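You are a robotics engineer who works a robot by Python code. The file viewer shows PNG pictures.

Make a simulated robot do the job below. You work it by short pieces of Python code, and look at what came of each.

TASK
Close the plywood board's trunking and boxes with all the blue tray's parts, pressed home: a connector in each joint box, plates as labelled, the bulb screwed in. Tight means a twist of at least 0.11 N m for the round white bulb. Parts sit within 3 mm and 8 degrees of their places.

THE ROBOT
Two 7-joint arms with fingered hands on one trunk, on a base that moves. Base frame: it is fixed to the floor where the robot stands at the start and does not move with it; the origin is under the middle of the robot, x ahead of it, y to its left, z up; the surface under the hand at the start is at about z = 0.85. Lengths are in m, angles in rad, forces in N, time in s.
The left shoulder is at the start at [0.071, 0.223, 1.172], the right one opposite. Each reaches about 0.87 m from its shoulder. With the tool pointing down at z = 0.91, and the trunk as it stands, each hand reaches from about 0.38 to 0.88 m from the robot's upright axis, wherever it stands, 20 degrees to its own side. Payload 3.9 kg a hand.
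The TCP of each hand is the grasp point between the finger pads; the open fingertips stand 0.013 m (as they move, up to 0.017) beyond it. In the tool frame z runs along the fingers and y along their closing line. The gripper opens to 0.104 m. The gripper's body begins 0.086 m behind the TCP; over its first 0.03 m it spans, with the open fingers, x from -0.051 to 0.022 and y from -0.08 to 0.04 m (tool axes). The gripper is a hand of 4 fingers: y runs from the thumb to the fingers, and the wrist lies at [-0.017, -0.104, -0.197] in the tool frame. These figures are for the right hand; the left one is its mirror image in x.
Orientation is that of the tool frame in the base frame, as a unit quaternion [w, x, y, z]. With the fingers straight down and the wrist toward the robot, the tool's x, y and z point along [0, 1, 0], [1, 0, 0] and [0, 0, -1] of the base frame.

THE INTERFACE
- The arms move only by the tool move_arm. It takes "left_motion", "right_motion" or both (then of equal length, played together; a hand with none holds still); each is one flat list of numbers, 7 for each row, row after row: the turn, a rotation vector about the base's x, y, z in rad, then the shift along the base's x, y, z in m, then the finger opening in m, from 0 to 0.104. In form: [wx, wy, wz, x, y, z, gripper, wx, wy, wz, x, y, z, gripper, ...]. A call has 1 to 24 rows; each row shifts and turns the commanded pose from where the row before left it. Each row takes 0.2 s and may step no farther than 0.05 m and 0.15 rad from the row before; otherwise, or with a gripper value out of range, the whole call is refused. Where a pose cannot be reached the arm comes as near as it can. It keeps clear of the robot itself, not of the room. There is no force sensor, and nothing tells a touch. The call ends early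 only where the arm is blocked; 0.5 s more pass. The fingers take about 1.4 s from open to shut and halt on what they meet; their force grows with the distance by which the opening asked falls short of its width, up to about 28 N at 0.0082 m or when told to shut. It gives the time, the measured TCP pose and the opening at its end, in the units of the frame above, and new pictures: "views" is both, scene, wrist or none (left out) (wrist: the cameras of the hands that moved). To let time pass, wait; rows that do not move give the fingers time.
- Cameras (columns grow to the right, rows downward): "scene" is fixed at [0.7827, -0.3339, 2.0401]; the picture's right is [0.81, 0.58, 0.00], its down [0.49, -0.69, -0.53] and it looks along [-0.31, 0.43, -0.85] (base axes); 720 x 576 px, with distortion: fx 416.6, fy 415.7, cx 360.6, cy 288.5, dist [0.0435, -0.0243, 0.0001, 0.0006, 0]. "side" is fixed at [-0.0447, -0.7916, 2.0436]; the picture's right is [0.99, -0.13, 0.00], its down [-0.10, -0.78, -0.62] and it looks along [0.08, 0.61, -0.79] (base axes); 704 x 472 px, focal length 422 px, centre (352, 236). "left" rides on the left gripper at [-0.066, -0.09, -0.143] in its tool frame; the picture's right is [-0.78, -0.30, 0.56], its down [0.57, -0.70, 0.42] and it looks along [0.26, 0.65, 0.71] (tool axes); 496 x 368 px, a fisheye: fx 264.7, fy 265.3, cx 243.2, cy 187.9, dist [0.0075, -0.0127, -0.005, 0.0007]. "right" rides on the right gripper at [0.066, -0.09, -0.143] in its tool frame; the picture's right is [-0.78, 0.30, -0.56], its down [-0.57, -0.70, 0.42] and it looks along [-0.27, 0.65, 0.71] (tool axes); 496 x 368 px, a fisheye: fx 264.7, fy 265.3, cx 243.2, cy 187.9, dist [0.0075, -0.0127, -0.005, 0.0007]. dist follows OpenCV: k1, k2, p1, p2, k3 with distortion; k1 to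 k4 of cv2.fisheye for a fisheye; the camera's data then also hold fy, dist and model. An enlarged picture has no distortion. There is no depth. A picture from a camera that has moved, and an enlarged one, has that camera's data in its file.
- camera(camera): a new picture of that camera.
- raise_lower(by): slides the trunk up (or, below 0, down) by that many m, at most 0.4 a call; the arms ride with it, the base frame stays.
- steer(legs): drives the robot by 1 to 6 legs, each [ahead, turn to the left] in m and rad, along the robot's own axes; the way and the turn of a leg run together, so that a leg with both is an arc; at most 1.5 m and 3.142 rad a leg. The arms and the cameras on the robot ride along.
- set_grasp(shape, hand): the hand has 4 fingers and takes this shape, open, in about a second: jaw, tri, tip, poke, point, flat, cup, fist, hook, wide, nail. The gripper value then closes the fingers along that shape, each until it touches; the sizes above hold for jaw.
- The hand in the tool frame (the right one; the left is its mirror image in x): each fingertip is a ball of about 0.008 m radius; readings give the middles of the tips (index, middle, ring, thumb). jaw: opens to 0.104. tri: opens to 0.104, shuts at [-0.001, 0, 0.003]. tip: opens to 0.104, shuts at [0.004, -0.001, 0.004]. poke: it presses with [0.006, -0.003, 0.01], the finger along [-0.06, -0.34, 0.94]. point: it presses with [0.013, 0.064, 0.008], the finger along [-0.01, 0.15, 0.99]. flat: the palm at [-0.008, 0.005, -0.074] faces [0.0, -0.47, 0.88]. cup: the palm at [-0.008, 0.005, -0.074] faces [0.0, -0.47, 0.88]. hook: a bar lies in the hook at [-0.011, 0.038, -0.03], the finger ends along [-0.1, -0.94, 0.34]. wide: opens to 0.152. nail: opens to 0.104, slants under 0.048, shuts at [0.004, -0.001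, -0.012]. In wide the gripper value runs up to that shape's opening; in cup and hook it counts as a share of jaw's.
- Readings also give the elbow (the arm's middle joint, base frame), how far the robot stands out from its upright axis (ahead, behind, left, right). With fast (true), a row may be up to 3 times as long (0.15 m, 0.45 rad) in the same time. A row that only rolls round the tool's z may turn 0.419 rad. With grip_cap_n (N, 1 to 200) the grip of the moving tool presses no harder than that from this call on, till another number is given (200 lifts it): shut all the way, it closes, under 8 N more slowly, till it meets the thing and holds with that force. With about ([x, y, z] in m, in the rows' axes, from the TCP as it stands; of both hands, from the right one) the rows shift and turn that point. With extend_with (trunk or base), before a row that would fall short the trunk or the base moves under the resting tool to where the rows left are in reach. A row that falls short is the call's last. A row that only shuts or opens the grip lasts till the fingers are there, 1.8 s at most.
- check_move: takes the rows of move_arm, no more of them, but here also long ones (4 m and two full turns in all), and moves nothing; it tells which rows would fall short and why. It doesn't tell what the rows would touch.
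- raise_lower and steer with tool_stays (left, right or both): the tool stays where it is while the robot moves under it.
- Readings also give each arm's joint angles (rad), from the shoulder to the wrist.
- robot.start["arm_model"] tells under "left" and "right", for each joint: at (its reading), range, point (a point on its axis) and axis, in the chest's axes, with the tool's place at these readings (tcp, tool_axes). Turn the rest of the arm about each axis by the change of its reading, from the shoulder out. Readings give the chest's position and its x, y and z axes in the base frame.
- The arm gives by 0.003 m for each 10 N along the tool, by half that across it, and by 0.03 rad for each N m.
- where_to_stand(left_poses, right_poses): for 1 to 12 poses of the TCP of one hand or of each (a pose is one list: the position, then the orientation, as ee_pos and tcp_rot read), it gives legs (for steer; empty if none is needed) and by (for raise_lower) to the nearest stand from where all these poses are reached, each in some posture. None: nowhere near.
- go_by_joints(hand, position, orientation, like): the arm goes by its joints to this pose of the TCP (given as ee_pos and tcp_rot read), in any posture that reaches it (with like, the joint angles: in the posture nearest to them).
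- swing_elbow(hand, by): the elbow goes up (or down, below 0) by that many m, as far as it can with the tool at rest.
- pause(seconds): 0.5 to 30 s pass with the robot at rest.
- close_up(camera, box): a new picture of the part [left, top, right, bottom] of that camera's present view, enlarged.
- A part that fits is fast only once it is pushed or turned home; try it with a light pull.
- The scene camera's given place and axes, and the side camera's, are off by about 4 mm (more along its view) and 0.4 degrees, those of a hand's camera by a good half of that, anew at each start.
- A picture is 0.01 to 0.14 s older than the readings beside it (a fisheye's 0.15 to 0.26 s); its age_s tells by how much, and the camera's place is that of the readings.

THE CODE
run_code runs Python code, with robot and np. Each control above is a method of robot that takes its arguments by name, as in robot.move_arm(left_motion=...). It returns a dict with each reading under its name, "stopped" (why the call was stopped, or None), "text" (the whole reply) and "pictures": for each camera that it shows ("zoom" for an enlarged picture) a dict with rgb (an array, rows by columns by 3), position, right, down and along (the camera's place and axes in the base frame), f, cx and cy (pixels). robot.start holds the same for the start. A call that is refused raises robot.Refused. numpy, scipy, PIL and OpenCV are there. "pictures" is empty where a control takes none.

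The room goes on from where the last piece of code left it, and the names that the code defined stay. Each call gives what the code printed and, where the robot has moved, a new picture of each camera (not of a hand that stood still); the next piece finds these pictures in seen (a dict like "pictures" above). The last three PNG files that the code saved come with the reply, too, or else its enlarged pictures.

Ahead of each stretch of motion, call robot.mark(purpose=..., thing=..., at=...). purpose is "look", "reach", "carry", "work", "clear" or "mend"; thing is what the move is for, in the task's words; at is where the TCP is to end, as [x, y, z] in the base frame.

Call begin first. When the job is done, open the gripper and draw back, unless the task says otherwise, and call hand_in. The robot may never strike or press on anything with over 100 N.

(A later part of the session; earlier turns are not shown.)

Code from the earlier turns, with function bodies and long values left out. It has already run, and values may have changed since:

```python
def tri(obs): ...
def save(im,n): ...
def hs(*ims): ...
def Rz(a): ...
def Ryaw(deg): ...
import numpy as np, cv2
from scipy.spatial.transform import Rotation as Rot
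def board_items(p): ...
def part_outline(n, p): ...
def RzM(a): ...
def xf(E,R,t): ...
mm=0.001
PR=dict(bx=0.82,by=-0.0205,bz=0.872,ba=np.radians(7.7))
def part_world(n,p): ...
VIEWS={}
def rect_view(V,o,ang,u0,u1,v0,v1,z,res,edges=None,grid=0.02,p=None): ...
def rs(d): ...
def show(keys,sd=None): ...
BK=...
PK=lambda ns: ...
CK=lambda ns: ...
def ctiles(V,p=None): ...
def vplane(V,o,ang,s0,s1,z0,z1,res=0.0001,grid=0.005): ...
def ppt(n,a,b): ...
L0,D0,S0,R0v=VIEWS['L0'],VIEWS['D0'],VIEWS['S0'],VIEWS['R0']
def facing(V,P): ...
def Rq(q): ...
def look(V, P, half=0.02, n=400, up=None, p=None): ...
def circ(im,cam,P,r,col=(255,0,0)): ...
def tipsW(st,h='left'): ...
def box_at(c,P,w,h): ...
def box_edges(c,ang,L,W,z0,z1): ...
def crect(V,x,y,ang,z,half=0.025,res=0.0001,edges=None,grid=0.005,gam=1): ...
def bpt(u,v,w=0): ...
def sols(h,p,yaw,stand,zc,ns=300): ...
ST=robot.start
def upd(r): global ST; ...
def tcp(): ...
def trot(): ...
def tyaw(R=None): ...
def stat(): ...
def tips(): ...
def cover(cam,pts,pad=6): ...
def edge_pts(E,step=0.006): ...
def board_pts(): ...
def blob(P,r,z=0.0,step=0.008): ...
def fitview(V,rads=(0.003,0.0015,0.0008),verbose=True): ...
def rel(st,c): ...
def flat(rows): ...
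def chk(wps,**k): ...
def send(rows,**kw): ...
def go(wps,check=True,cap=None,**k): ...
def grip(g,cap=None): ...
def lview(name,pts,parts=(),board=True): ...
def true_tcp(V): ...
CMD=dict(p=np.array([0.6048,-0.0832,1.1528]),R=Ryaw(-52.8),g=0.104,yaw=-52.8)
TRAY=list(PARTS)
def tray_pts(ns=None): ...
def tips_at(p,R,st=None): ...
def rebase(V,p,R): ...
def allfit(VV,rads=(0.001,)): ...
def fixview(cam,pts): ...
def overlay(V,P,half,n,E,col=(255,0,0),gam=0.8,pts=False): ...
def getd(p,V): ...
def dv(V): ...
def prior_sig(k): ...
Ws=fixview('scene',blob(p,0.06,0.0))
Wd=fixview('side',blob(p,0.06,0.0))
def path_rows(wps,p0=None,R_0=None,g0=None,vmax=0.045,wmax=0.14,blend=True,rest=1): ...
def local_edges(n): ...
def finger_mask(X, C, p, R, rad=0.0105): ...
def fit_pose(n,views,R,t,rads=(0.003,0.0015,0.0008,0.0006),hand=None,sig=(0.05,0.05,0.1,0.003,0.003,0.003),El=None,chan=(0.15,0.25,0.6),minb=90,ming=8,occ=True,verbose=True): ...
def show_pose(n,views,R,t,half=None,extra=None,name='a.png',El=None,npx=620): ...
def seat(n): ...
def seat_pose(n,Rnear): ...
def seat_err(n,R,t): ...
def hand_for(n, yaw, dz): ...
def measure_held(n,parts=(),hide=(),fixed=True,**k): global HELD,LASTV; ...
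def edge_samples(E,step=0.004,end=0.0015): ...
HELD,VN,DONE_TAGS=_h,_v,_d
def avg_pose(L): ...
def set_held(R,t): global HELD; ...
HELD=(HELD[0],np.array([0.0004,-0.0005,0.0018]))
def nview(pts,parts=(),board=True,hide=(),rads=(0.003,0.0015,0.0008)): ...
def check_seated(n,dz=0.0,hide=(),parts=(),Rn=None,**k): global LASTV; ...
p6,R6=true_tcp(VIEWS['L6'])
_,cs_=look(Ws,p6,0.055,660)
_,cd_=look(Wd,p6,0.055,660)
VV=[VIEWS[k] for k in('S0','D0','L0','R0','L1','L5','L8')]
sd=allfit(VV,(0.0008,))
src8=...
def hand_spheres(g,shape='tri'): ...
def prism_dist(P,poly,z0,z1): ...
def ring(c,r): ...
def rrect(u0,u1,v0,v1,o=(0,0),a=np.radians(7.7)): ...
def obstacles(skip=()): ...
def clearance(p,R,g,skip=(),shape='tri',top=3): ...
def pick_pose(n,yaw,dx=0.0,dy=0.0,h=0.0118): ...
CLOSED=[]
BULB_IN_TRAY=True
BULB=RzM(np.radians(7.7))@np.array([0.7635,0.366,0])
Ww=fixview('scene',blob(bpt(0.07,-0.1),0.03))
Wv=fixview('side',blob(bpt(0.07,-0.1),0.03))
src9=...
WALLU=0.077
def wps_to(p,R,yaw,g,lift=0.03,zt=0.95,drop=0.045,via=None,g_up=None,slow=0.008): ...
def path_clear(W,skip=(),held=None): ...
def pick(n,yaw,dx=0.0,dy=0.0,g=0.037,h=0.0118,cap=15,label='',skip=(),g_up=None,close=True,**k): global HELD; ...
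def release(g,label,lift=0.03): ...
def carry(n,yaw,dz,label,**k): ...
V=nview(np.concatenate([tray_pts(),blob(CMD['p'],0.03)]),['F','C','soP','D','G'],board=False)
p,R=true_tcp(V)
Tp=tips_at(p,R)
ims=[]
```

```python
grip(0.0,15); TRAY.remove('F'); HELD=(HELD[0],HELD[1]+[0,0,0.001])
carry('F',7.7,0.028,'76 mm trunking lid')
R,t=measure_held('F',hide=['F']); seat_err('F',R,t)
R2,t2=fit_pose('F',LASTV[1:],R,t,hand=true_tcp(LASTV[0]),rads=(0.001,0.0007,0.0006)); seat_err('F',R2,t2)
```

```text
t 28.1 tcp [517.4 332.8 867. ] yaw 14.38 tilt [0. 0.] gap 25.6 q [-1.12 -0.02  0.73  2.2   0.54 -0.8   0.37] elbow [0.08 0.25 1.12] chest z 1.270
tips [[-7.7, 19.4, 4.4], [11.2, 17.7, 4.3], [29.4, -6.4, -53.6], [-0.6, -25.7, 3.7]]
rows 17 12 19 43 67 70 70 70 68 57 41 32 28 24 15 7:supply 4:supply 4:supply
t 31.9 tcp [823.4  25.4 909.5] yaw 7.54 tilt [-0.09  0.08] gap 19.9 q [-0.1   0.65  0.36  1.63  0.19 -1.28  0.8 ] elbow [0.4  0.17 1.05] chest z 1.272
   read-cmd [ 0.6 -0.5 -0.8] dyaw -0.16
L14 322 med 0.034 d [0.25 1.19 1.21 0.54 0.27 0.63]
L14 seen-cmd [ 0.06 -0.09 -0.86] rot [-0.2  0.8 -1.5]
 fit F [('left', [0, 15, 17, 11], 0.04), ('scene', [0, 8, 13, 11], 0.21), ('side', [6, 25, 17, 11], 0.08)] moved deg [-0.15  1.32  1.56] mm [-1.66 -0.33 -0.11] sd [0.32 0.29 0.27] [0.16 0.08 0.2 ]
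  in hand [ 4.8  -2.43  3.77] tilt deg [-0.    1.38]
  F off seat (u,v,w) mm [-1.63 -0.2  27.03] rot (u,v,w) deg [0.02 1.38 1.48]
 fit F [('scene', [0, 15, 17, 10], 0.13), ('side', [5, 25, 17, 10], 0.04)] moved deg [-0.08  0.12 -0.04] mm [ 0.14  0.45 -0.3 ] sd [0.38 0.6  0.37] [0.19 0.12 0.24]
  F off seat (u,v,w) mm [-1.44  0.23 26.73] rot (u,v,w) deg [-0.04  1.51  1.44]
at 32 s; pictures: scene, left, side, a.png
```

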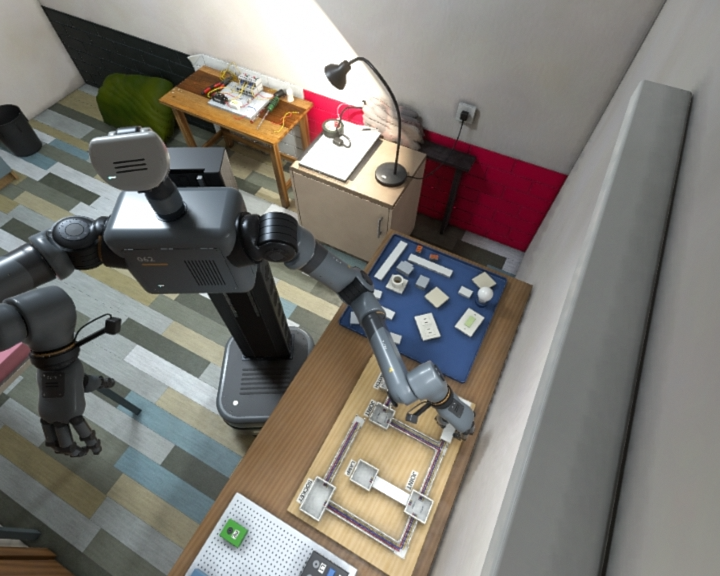

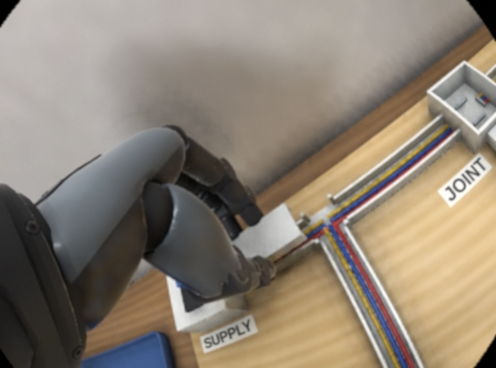

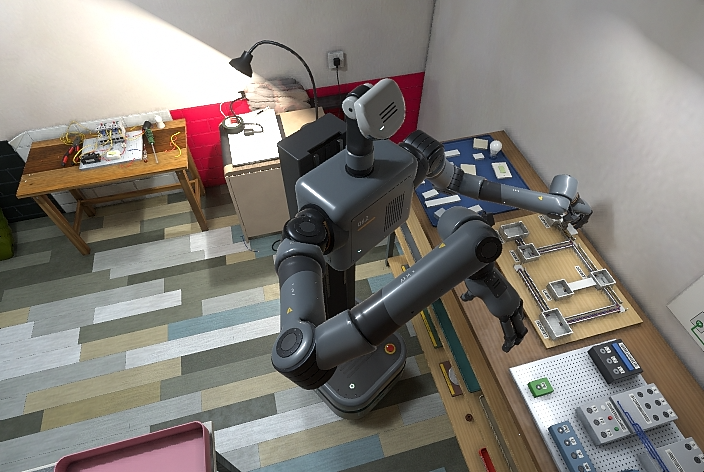

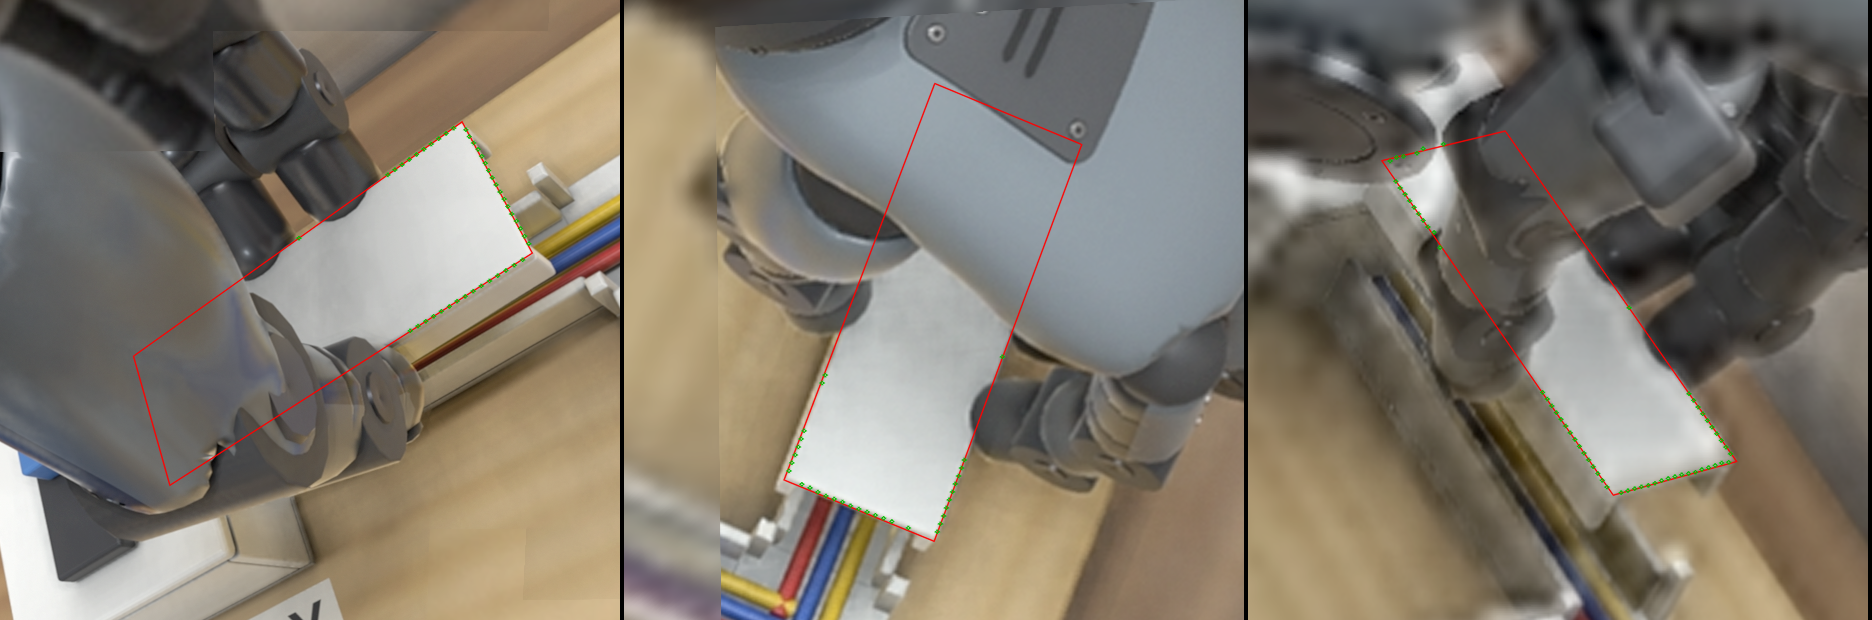

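```python
def lower(n,yaw,dz_from,dz_to,v=0.006,rest=2,cap=None):
    p1,Rh=hand_for(n,yaw,dz_from); p2,_=hand_for(n,yaw,dz_to)
    go([(p1,Rh,0.0,0.003),(p2,Rh,0.0,v)],rest=rest,blend=False,cap=cap)
def meas2(n,**k):
    R,t=measure_held(n,**k); seat_err(n,R,t)
    kk={a:b for a,b in k.items() if a in('El','chan','minb','ming')}
    R2,t2=fit_pose(n,LASTV[1:],R,t,hand=true_tcp(LASTV[0]),rads=(0.001,0.0007,0.0006),verbose=False,**kk); seat_err(n,R2,t2)
    return R,t,R2,t2
set_held(*avg_pose([(R,t),(R,t),(R2,t2)]))
lower('F',7.7,0.026,0.0115)
R,t,R2,t2=meas2('F',hide=['F']); tips()
```

```text
t 33.0 tcp [825.2  26.1 896.8] yaw 6.16 tilt [ 0.01 -1.7 ] gap 19.7 q [-0.11  0.63  0.35  1.61  0.17 -1.21  0.79] elbow [0.4  0.17 1.04] chest z 1.271
   read-cmd [1.  0.  1.9] dyaw -0.07
L15 358 med 0.053 d [ 3.48 -0.24 -2.09 -1.01 -1.54 -1.11]
L15 seen-cmd [ 0.65 -0.33  2.03] rot [-1.8 -3.6 -0.4]
 fit F [('left', [0, 6, 15, 0], 0.14), ('scene', [0, 15, 17, 0], 0.14), ('side', [0, 13, 3, 0], 0.24)] moved deg [ 6.56 -0.32 -0.27] mm [ 0.82  0.94 -2.73] sd [0.74 2.28 0.58] [0.26 0.13 0.53]
  in hand [ 5.39 -0.84  4.62] tilt deg [-6.34  0.18]
  F off seat (u,v,w) mm [ 1.56  0.41 10.78] rot (u,v,w) deg [ 6.33 -1.38 -0.3 ]
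  F off seat (u,v,w) mm [ 1.77 -0.02 11.22] rot (u,v,w) deg [ 5.03 -3.48 -1.  ]
tips [[-7.2, 12.7, 3.2], [11.2, 17.1, 3.6], [30.3, -5.1, -63.7], [0.7, -20.4, 3.1]]
at 33 s; pictures: scene, left, side, a.png
```

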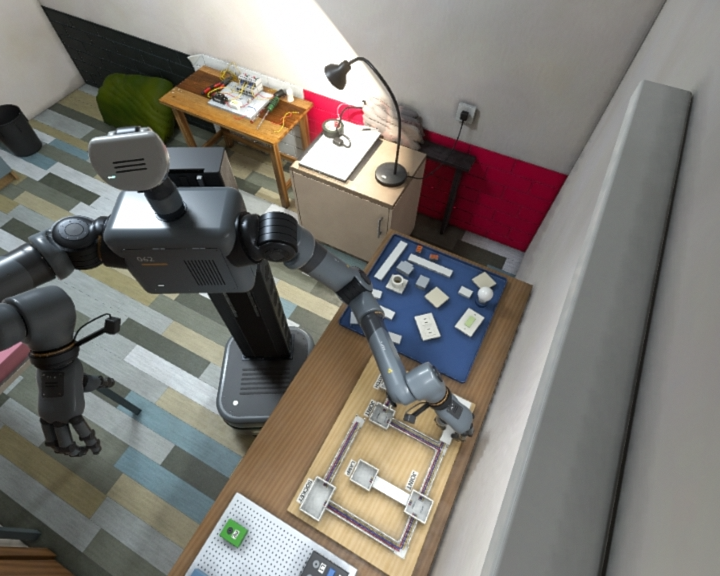

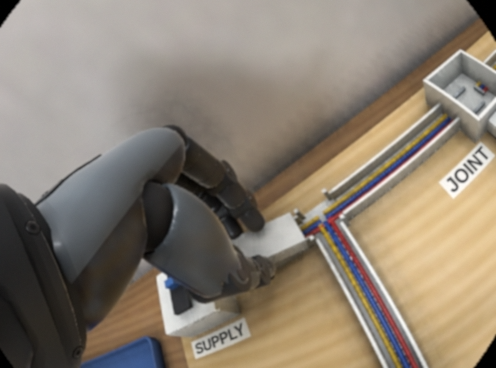

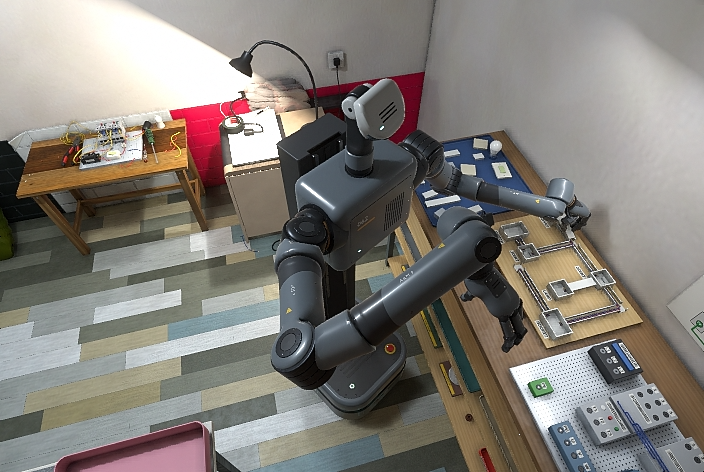

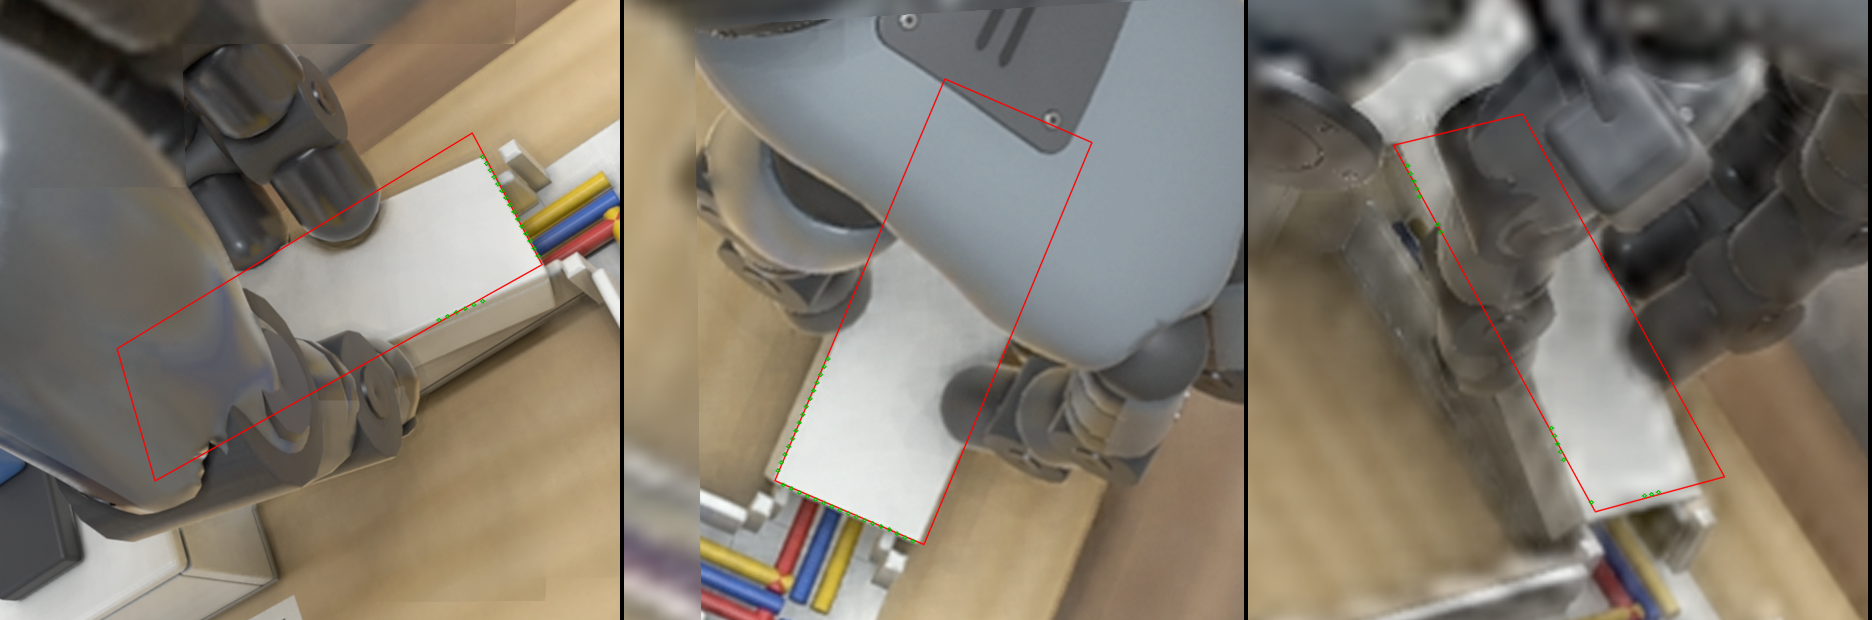

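```python
Rs,ts=seat_pose('F',R); Rb=RzM(PR['ba']); hand=true_tcp(LASTV[0])
for pit,rol,dz in((12,10,0.012),(15,15,0.012),(10,15,0.010)):
    Ri=Rot.from_rotvec(Rb@np.radians([pit,rol,0])).as_matrix()@Rs
    Rf,tf=fit_pose('F',LASTV,Ri,ts+[0,0,dz],hand=hand,rads=(0.005,0.003,0.002,0.001,0.0007),sig=(0.2,0.2,0.1,0.005,0.005,0.005)); seat_err('F',Rf,tf)
show_pose('F',LASTV,Rf,tf,half=0.06)
Q=bpt(0,0.085,0.025)
W1=fixview('side',blob(Q,0.04)); W2=dict(LASTV[0]); 
save(hs(look(W1,Q,0.05,700)[0],look(VIEWS['L3'],bpt(0,0.11,0.02),0.05,700)[0]),'b.png')
```

```text
fit F [('left', [0, 11, 17, 9], 0.07), ('scene', [0, 15, 17, 10], 0.13), ('side', [0, 19, 17, 9], 0.13)] moved deg [-1.17 -3.49  1.25] mm [ 0.83  1.11 -3.12] sd [0.49 0.42 0.29] [0.16 0.09 0.28]
  F off seat (u,v,w) mm [0.97 0.99 8.88] rot (u,v,w) deg [10.25  6.83  1.44]
 fit F [('left', [0, 15, 17, 10], 0.03), ('scene', [0, 15, 17, 10], 0.1), ('side', [0, 15, 17, 11], 0.04)] moved deg [ 4.74 -6.98 -0.55] mm [ 1.41 -0.08  1.7 ] sd [0.76 0.25 0.27] [0.15 0.15 0.39]
  F off seat (u,v,w) mm [ 1.39 -0.27 13.7 ] rot (u,v,w) deg [18.74  7.43  0.93]
 fit F [('left', [0, 11, 17, 9], 0.06), ('scene', [0, 15, 17, 10], 0.13), ('side', [0, 19, 17, 9], 0.14)] moved deg [ 1.47 -8.08  0.69] mm [ 0.83  1.12 -1.14] sd [0.49 0.42 0.28] [0.16 0.09 0.28]
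  F off seat (u,v,w) mm [0.98 1.   8.86] rot (u,v,w) deg [10.23  6.87  1.44]
at 33 s; pictures: a.png, b.png
```

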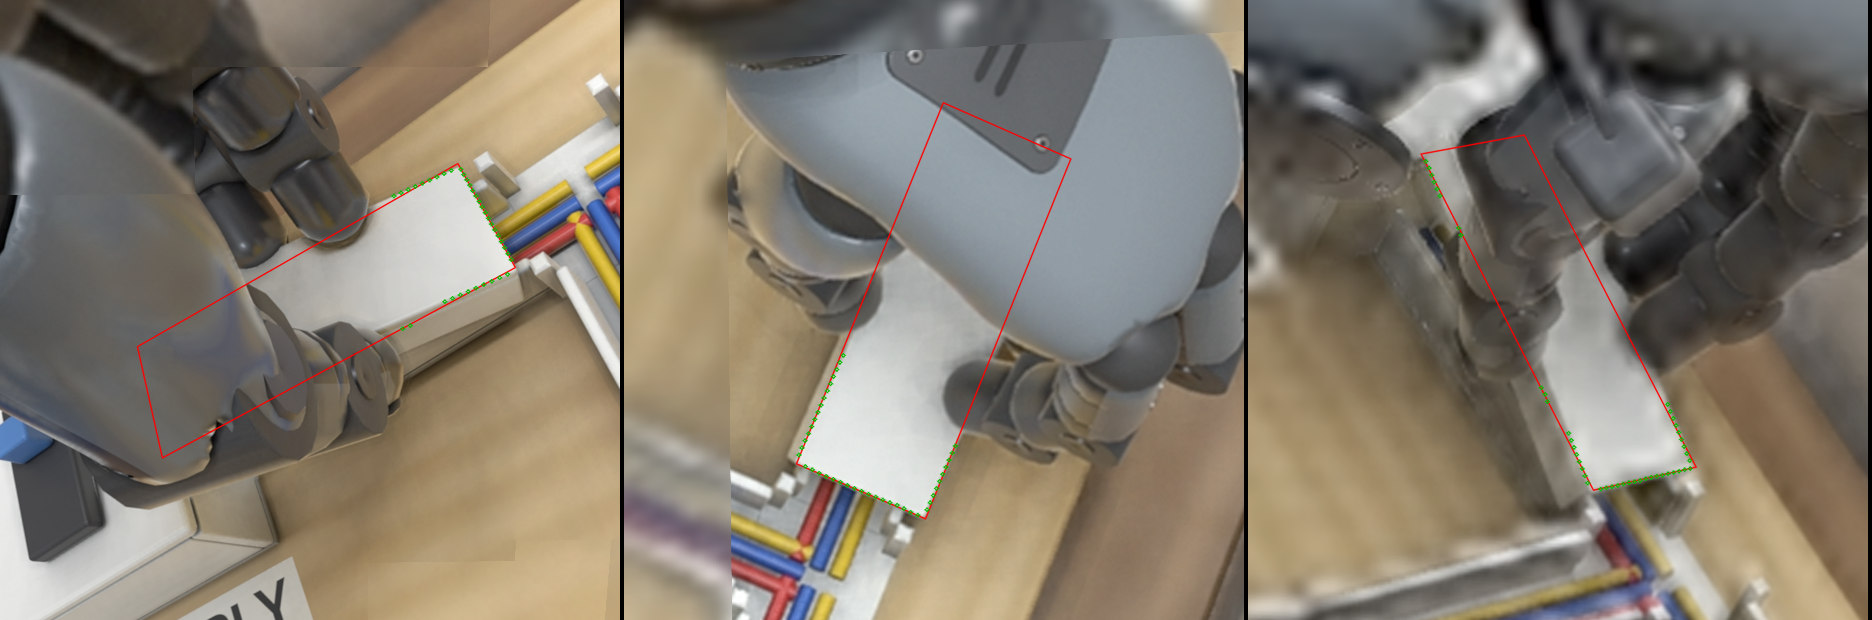

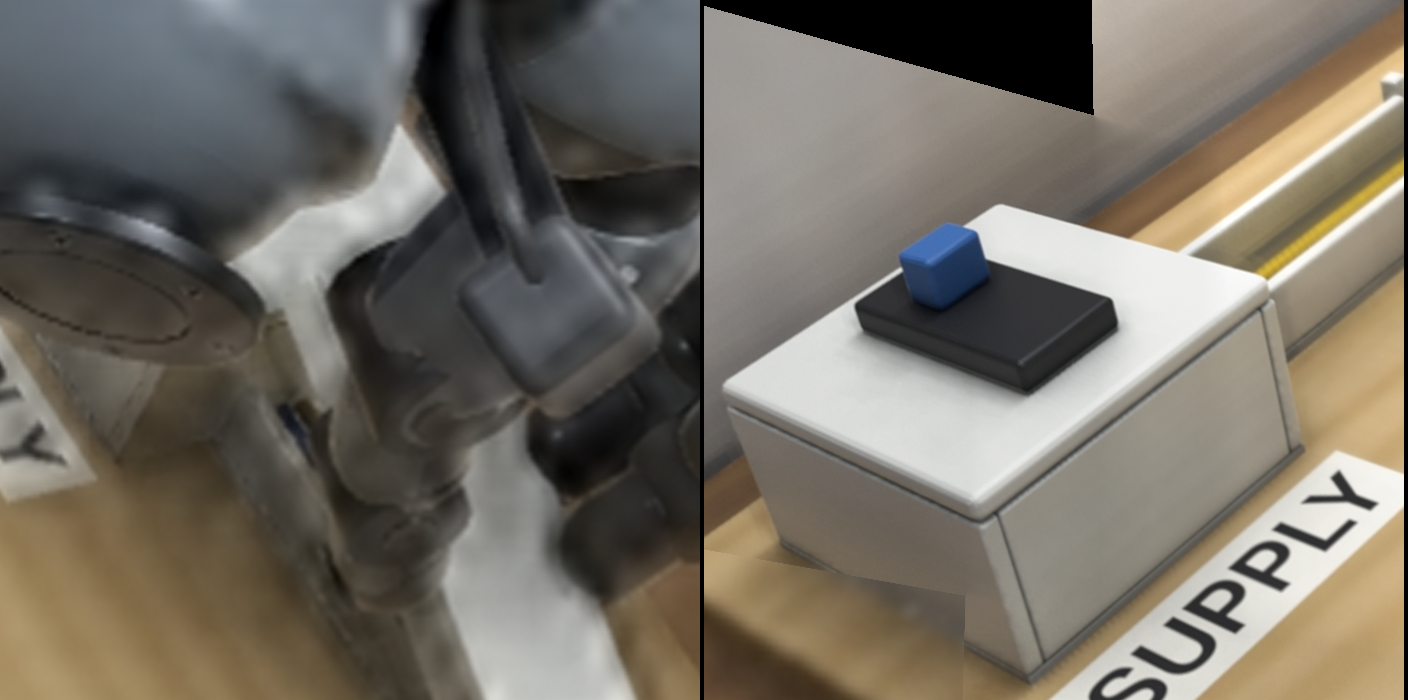

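```python
Ri=Rot.from_rotvec(Rb@np.radians([18.7,7.4,0.9])).as_matrix()@Rs
Rf,tf=fit_pose('F',LASTV,Ri,ts+Rb@[0.0014,-0.0003,0.0137],hand=hand,rads=(0.001,0.0007),verbose=False)
robot.mark(purpose='mend',thing='76 mm trunking lid, caught on the supply box edge',at=list(map(float,CMD['p']+Rb@[-0.0005,-0.002,-0.002])))
p0=CMD['p'].copy()
go([(p0+Rb@[0,-0.0022,0.0012],CMD['R'],0.0,0.0012),(p0+Rb@[0,-0.0022,-0.001],CMD['R'],0.0,0.0012)],rest=2,blend=False)
pe=edge_pts(xf(local_edges('F'),Rf,tf))
def look_part(n,R,t,hide=(),**k):
    global LASTV
    pe=edge_pts(xf(local_edges(n),R,t))
    V=nview(np.concatenate([board_pts(),pe,blob(t,0.02)]),hide=list(hide))
    LASTV=[V,fixview('scene',pe),fixview('side',pe)]
    R,t=fit_pose(n,LASTV,R,t,hand=true_tcp(V),**k); show_pose(n,LASTV,R,t,El=k.get('El')); seat_err(n,R,t); return R,t
Ri=Rot.from_rotvec(Rb@np.radians([15,7.4,0.9])).as_matrix()@Rs
Rf,tf=look_part('F',Ri,ts+Rb@[0.0012,-0.002,0.0115],hide=['F'],rads=(0.003,0.002,0.001,0.0007),sig=(0.2,0.2,0.1,0.005,0.005,0.005)); tips()
```

```text
t 34.3 tcp [824.6  26.2 897.9] yaw 6.33 tilt [ 0.1  -1.78] gap 19.0 q [-0.11  0.63  0.35  1.61  0.16 -1.21  0.8 ] elbow [0.39 0.17 1.04] chest z 1.271
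   read-cmd [0.1 2.3 4. ] dyaw 0.09
L16 357 med 0.044 d [ 3.68 -1.61 -3.76 -2.54 -0.71 -1.4 ]
L16 seen-cmd [0.15 1.22 2.71] rot [-1.9 -5.   1.3]
 fit F [('left', [0, 16, 17, 10], 0.02), ('scene', [0, 16, 17, 10], 0.08), ('side', [0, 16, 17, 11], 0.06)] moved deg [ 3.73  0.37 -0.12] mm [-0.09  1.22  2.13] sd [0.73 0.25 0.27] [0.15 0.15 0.37]
  F off seat (u,v,w) mm [ 1.28 -0.78 13.63] rot (u,v,w) deg [18.75  7.23  1.04]
tips [[-7.2, 12.7, 3.2], [11.2, 17.1, 3.6], [30.0, -4.3, -64.0], [1.3, -21.4, 2.6]]
at 34 s; pictures: scene, side, a.png
```

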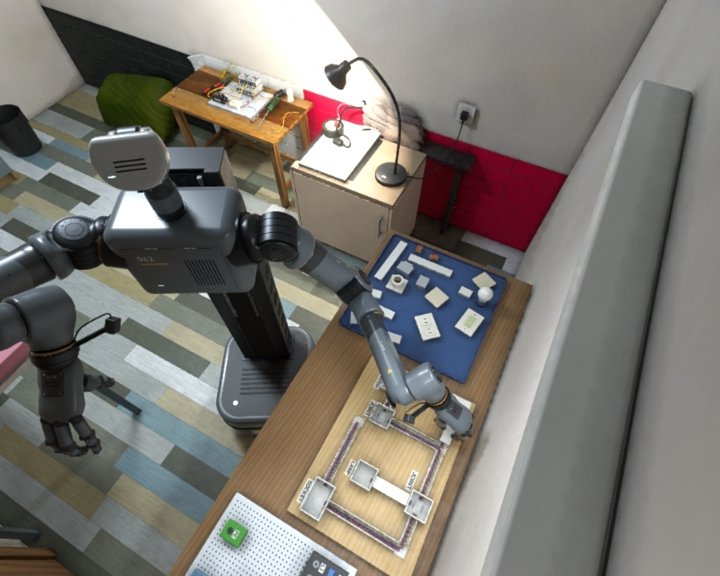

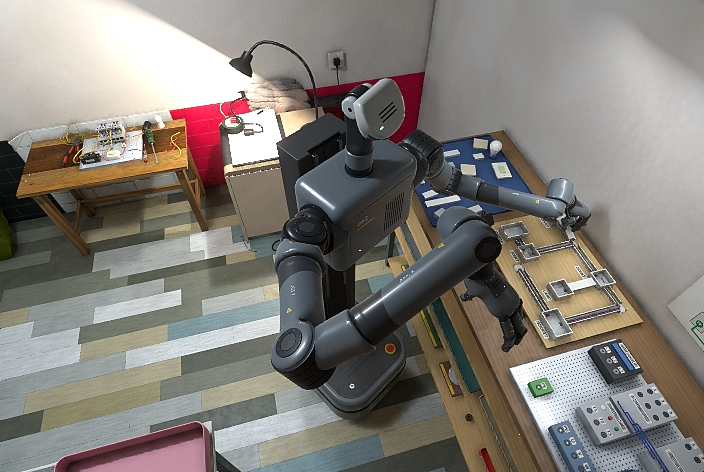

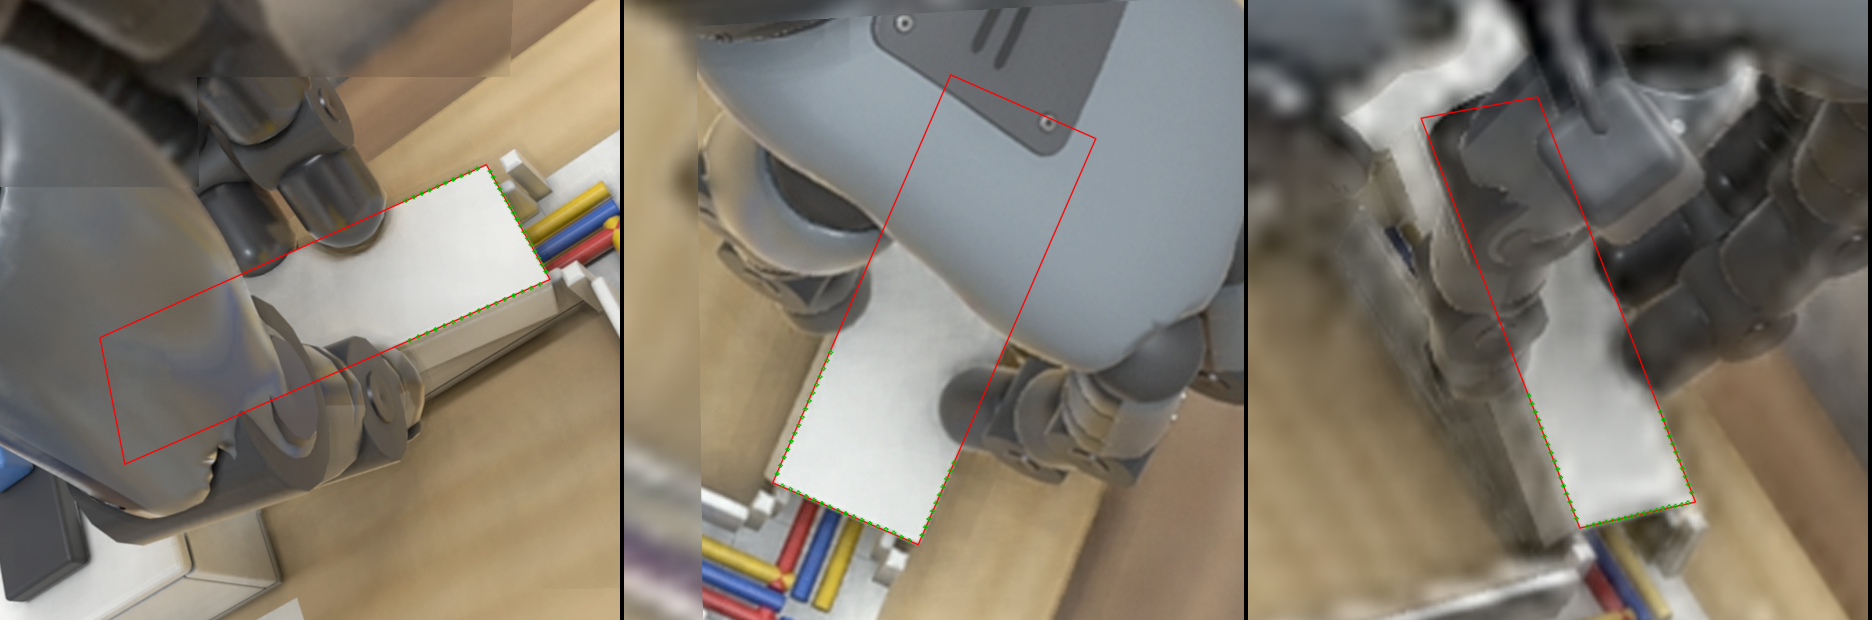

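```python
go([(CMD['p']+Rb@[-0.0003,0,0.0035],CMD['R'],0.0,0.002)],rest=2,blend=False)
Rf,tf=look_part('F',Rf,tf+Rb@[0,-0.001,0.0005],hide=['F'],rads=(0.003,0.002,0.001,0.0007),sig=(0.2,0.2,0.1,0.005,0.005,0.005)); tips()
def corners(n,R,t):
    o,h=part_outline(n,PR); Rb=RzM(PR['ba'])
    for z in(0,-h): print([(Rb.T@(t+R@np.array([a,b,z])-bpt(0,0))*1e3).round(1).tolist() for a,b in o])
corners('F',Rf,tf)
```

```text
t 35.2 tcp [824.1  24.4 897.6] yaw 6.32 tilt [ 0.09 -1.62] gap 19.0 q [-0.11  0.63  0.35  1.61  0.17 -1.21  0.8 ] elbow [0.4  0.17 1.04] chest z 1.271
   read-cmd [-0.1  0.6  0.2] dyaw 0.09
L17 358 med 0.047 d [ 1.61 -0.89 -2.46  0.09  0.23  0.62]
L17 seen-cmd [ 0.21  0.24 -0.59] rot [-1.2 -2.6  1.2]
 fit F [('left', [0, 15, 17, 10], 0.02), ('scene', [0, 15, 17, 9], 0.08), ('side', [0, 15, 17, 11], 0.03)] moved deg [-1.72  1.47  0.85] mm [ 0.    0.57 -1.18] sd [0.72 0.24 0.27] [0.15 0.14 0.38]
  F off seat (u,v,w) mm [ 1.36 -1.22 12.95] rot (u,v,w) deg [17.2   9.05  1.51]
tips [[-7.2, 12.7, 3.2], [10.9, 17.9, 3.7], [30.0, -4.3, -64.0], [1.0, -19.5, 3.2]]
[[14.9, 88.2, 37.9], [-12.3, 86.8, 42.1], [-12.2, 14.4, 19.6], [15.1, 15.7, 15.4]]
[[13.3, 91.1, 28.5], [-13.9, 89.8, 32.6], [-13.7, 17.3, 10.1], [13.5, 18.7, 6.0]]
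at 35 s; pictures: scene, side, a.png
```

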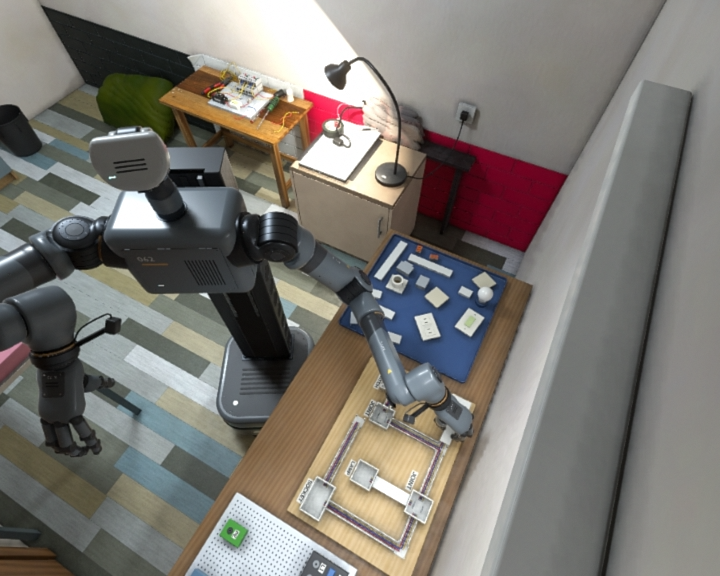

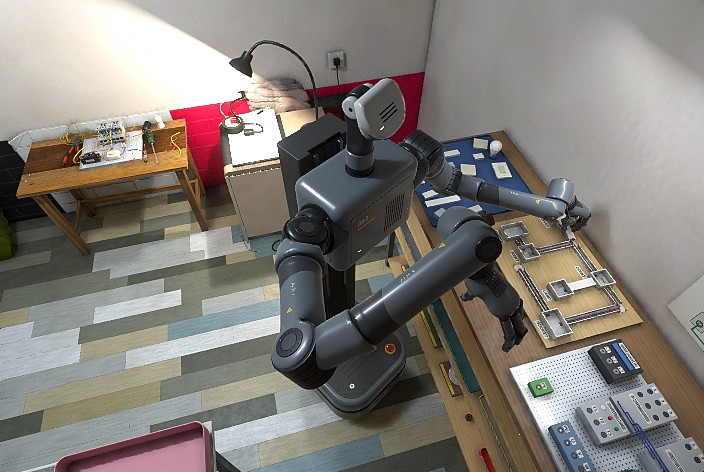

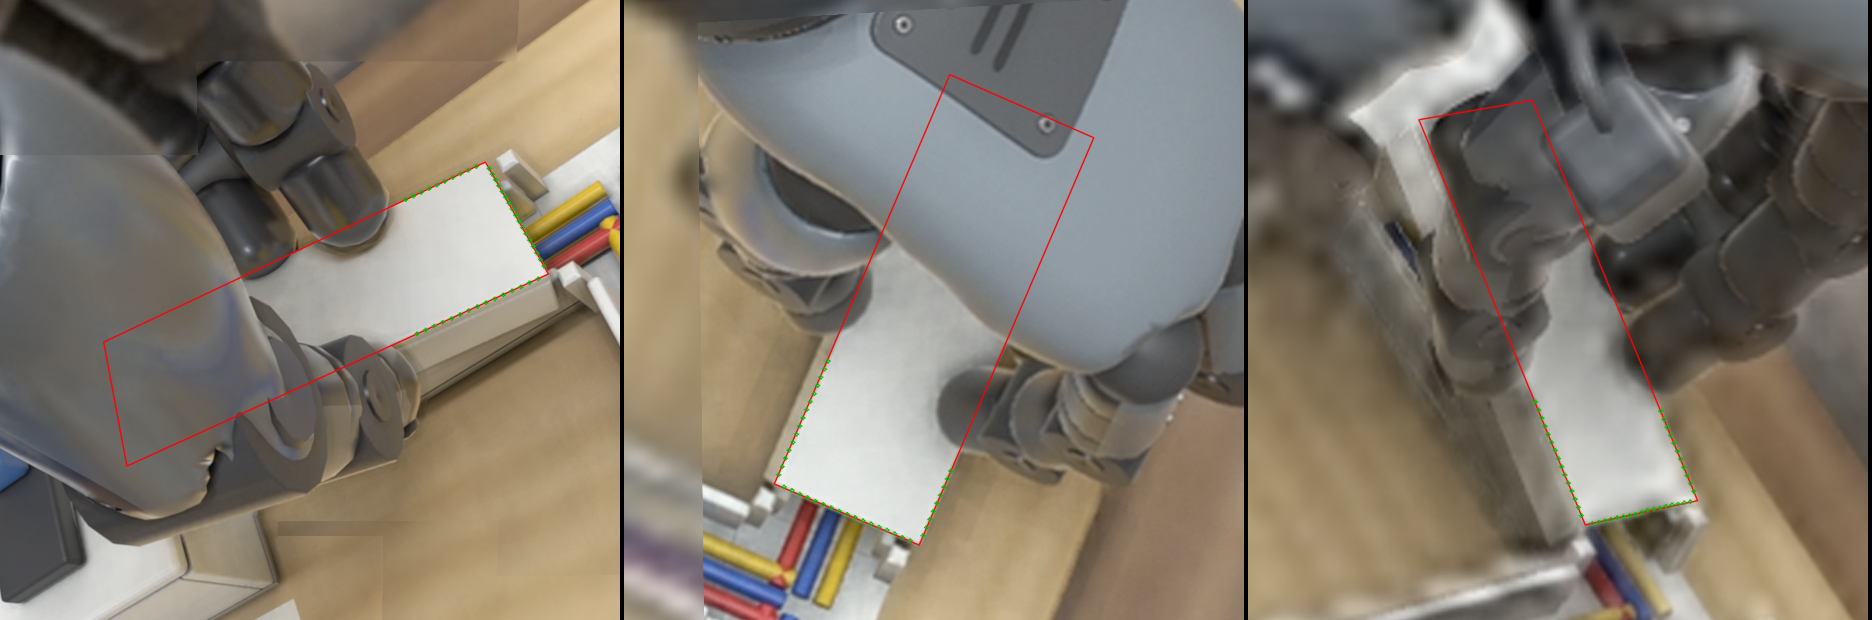

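```python
set_held(Rf,tf)
def hand_at(n,Rnear,duvw,rot):
    Rs,ts=seat_pose(n,Rnear); Rb=RzM(PR['ba']); Rp=Rot.from_rotvec(Rb@np.radians(rot)).as_matrix()@Rs
    R=Rp@HELD[0].T; return ts+Rb@np.array(duvw)*1e-3-R@HELD[1],R
W=[]
for d,r in(((1.0,-1.9,13.5),(16,7,0)),((0.5,-1.2,8.8),(8,3,0)),((0,-0.4,4.0),(0,0,0))):
    p,R=hand_at('F',Rf,d,r); W.append((p,R,0.0,0.002))
print([clearance(w[0],w[1],0.02,['runF']) for w in W])
go(W,rest=2,blend=False,wmax=0.05)
Rs,ts=seat_pose('F',Rf)
Rf,tf=look_part('F',Rs,ts+Rb@[0,-0.0004,0.004],hide=['F'],rads=(0.003,0.002,0.001,0.0007),sig=(0.2,0.2,0.1,0.005,0.005,0.005)); tips(); corners('F',Rf,tf)
```

```text
[[(27.4, 'runC'), (28.6, 'supply'), (32.4, 'wall')], [(26.4, 'runC'), (26.6, 'supply'), (27.6, 'breaker')], [(16.0, 'breaker'), (22.6, 'supply'), (26.2, 'runC')]]
t 37.5 tcp [821.5  25.4 896.8] yaw 6.43 tilt [-15.4  -13.43] gap 15.1 q [-0.25  0.48  0.46  1.7   0.21 -0.84  0.81] elbow [0.34 0.18 1.02] chest z 1.271
   read-cmd [ 0.1 -0.6  6.8] dyaw -0.13
L18 347 med 0.052 d [ 7.62 -1.41  2.39 -0.98 -4.18 -4.25]
L18 seen-cmd [-0.54 -1.12  5.9 ] rot [ 1.7 -7.2 -3.2]
 fit F [('left', [0, 14, 17, 9], 0.03), ('scene', [0, 17, 17, 15], 0.04), ('side', [0, 15, 17, 14], 0.05)] moved deg [ 7.88 11.66 -0.71] mm [2.66 0.43 4.07] sd [0.58 0.22 0.27] [0.13 0.08 0.32]
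  F off seat (u,v,w) mm [ 2.7  -0.33  8.07] rot (u,v,w) deg [ 9.37 10.5  -0.71]
tips [[-7.2, 5.4, 0.9], [11.2, 17.3, 4.3], [30.0, -4.3, -64.0], [0.8, -17.5, 2.2]]
[[17.3, 89.6, 27.4], [-9.8, 89.6, 32.5], [-11.9, 14.7, 20.3], [15.2, 14.8, 15.2]]
[[15.5, 91.3, 17.7], [-11.6, 91.2, 22.8], [-13.7, 16.3, 10.6], [13.4, 16.4, 5.5]]
at 38 s; pictures: scene, left, side, a.png
```

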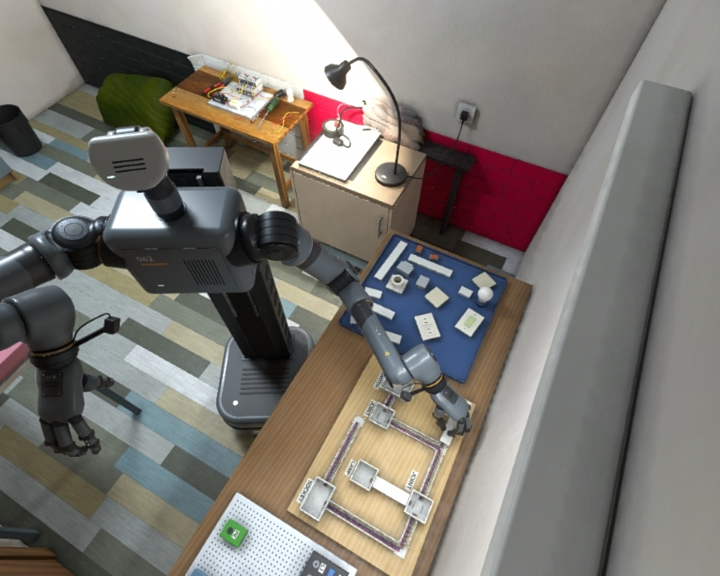

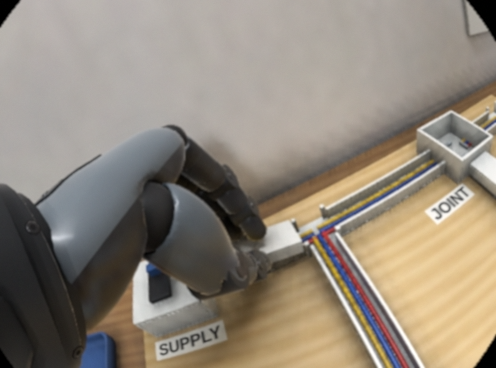

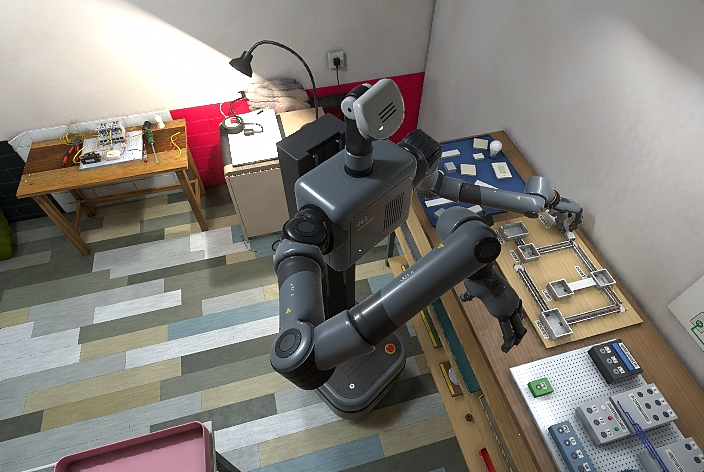

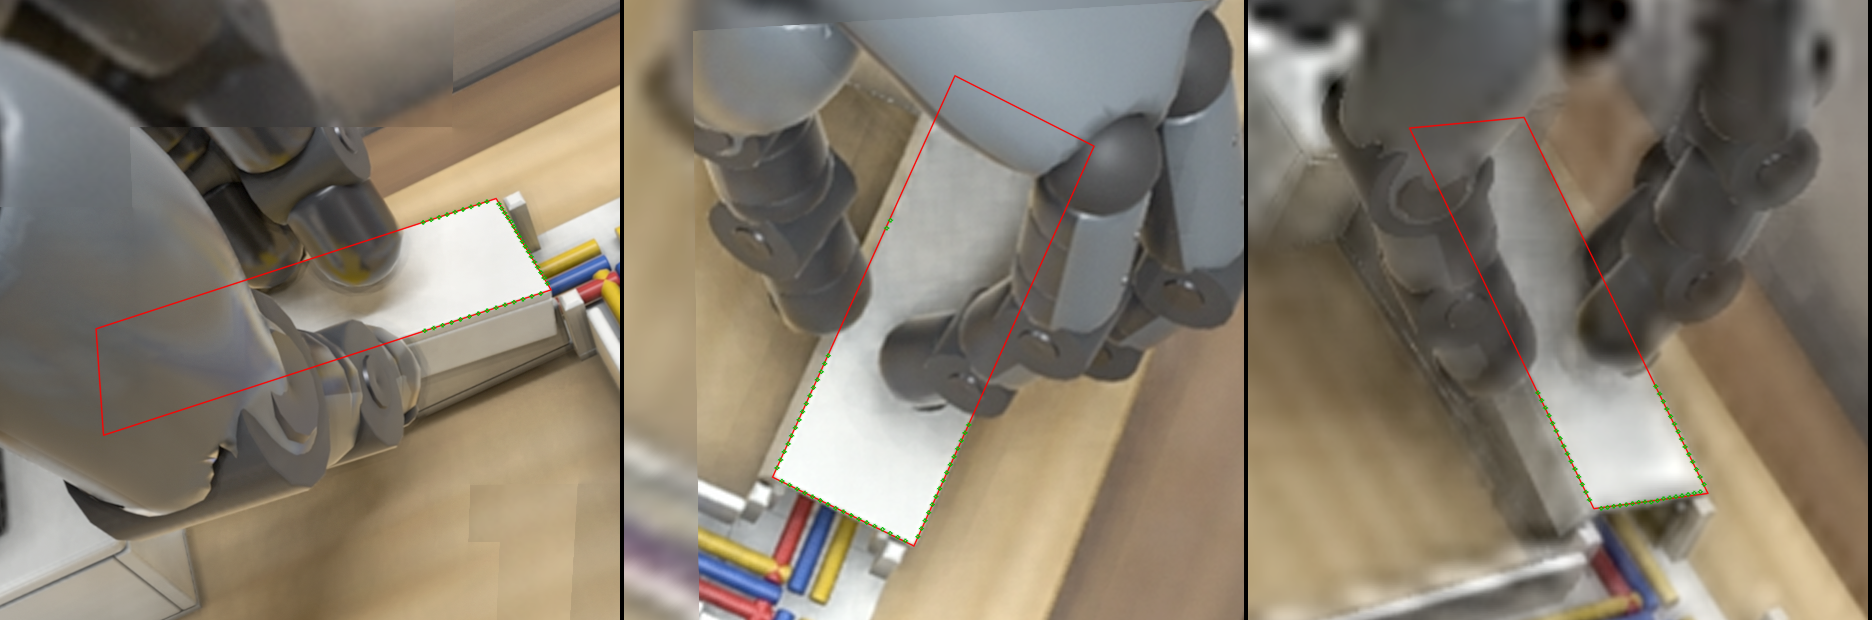

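```python
pF=bpt(*seat('F')[:3])
send([[0,0,0,0,0,0.003,0.0],[0,0,0,0,0,0.003,0.0],[0,0,0,0,0,0,0.04]],grip_cap_n=12)
go([(CMD['p']+[0,0,0.008],CMD['R'],0.04,0.008),(pF+[0,0,0.03],7.7,0.04,0.01)],rest=2,blend=False)
Rf,tf=look_part('F',Rot.from_rotvec(Rb@np.radians([4,4,0])).as_matrix()@Rs,ts+Rb@[0.001,-0.0004,0.005],hide=['F'],rads=(0.005,0.003,0.002,0.001,0.0007),sig=(0.2,0.2,0.1,0.005,0.005,0.005)); tips(); corners('F',Rf,tf)
```

```text
t 40.9 tcp [821.3  30.2 908.8] yaw 7.87 tilt [-0.17  0.15] gap 40.6 q [-0.11  0.65  0.36  1.64  0.2  -1.28  0.81] elbow [0.41 0.18 1.05] chest z 1.270
   read-cmd [-0.1 -0.5 -0.7] dyaw 0.17
L19 309 med 0.039 d [-2.63 -0.48 -3.63  0.81  0.18  0.09]
L19 seen-cmd [-0.23 -0.55 -0.58] rot [-1.3  0.6  4.3]
 fit F [('left', [0, 25, 17, 35], 0.02), ('scene', [0, 33, 17, 29], 0.06), ('side', [0, 24, 17, 35], 0.04)] moved deg [ 4.88  6.46 -0.64] mm [1.52 0.17 3.37] sd [0.33 0.19 0.18] [0.07 0.06 0.15]
  F off seat (u,v,w) mm [ 2.52 -0.44  8.37] rot (u,v,w) deg [ 9.72  9.72 -0.64]
tips [[-8.9, 27.1, 3.6], [11.1, 27.0, 3.8], [30.2, -6.6, -52.9], [0.2, -29.2, 2.9]]
[[17.1, 89.5, 28.2], [-10.1, 89.4, 32.8], [-12.0, 14.6, 20.1], [15.1, 14.7, 15.5]]
[[15.4, 91.2, 18.5], [-11.8, 91.1, 23.1], [-13.7, 16.3, 10.4], [13.5, 16.4, 5.8]]
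at 41 s; pictures: scene, left, side, a.png
```

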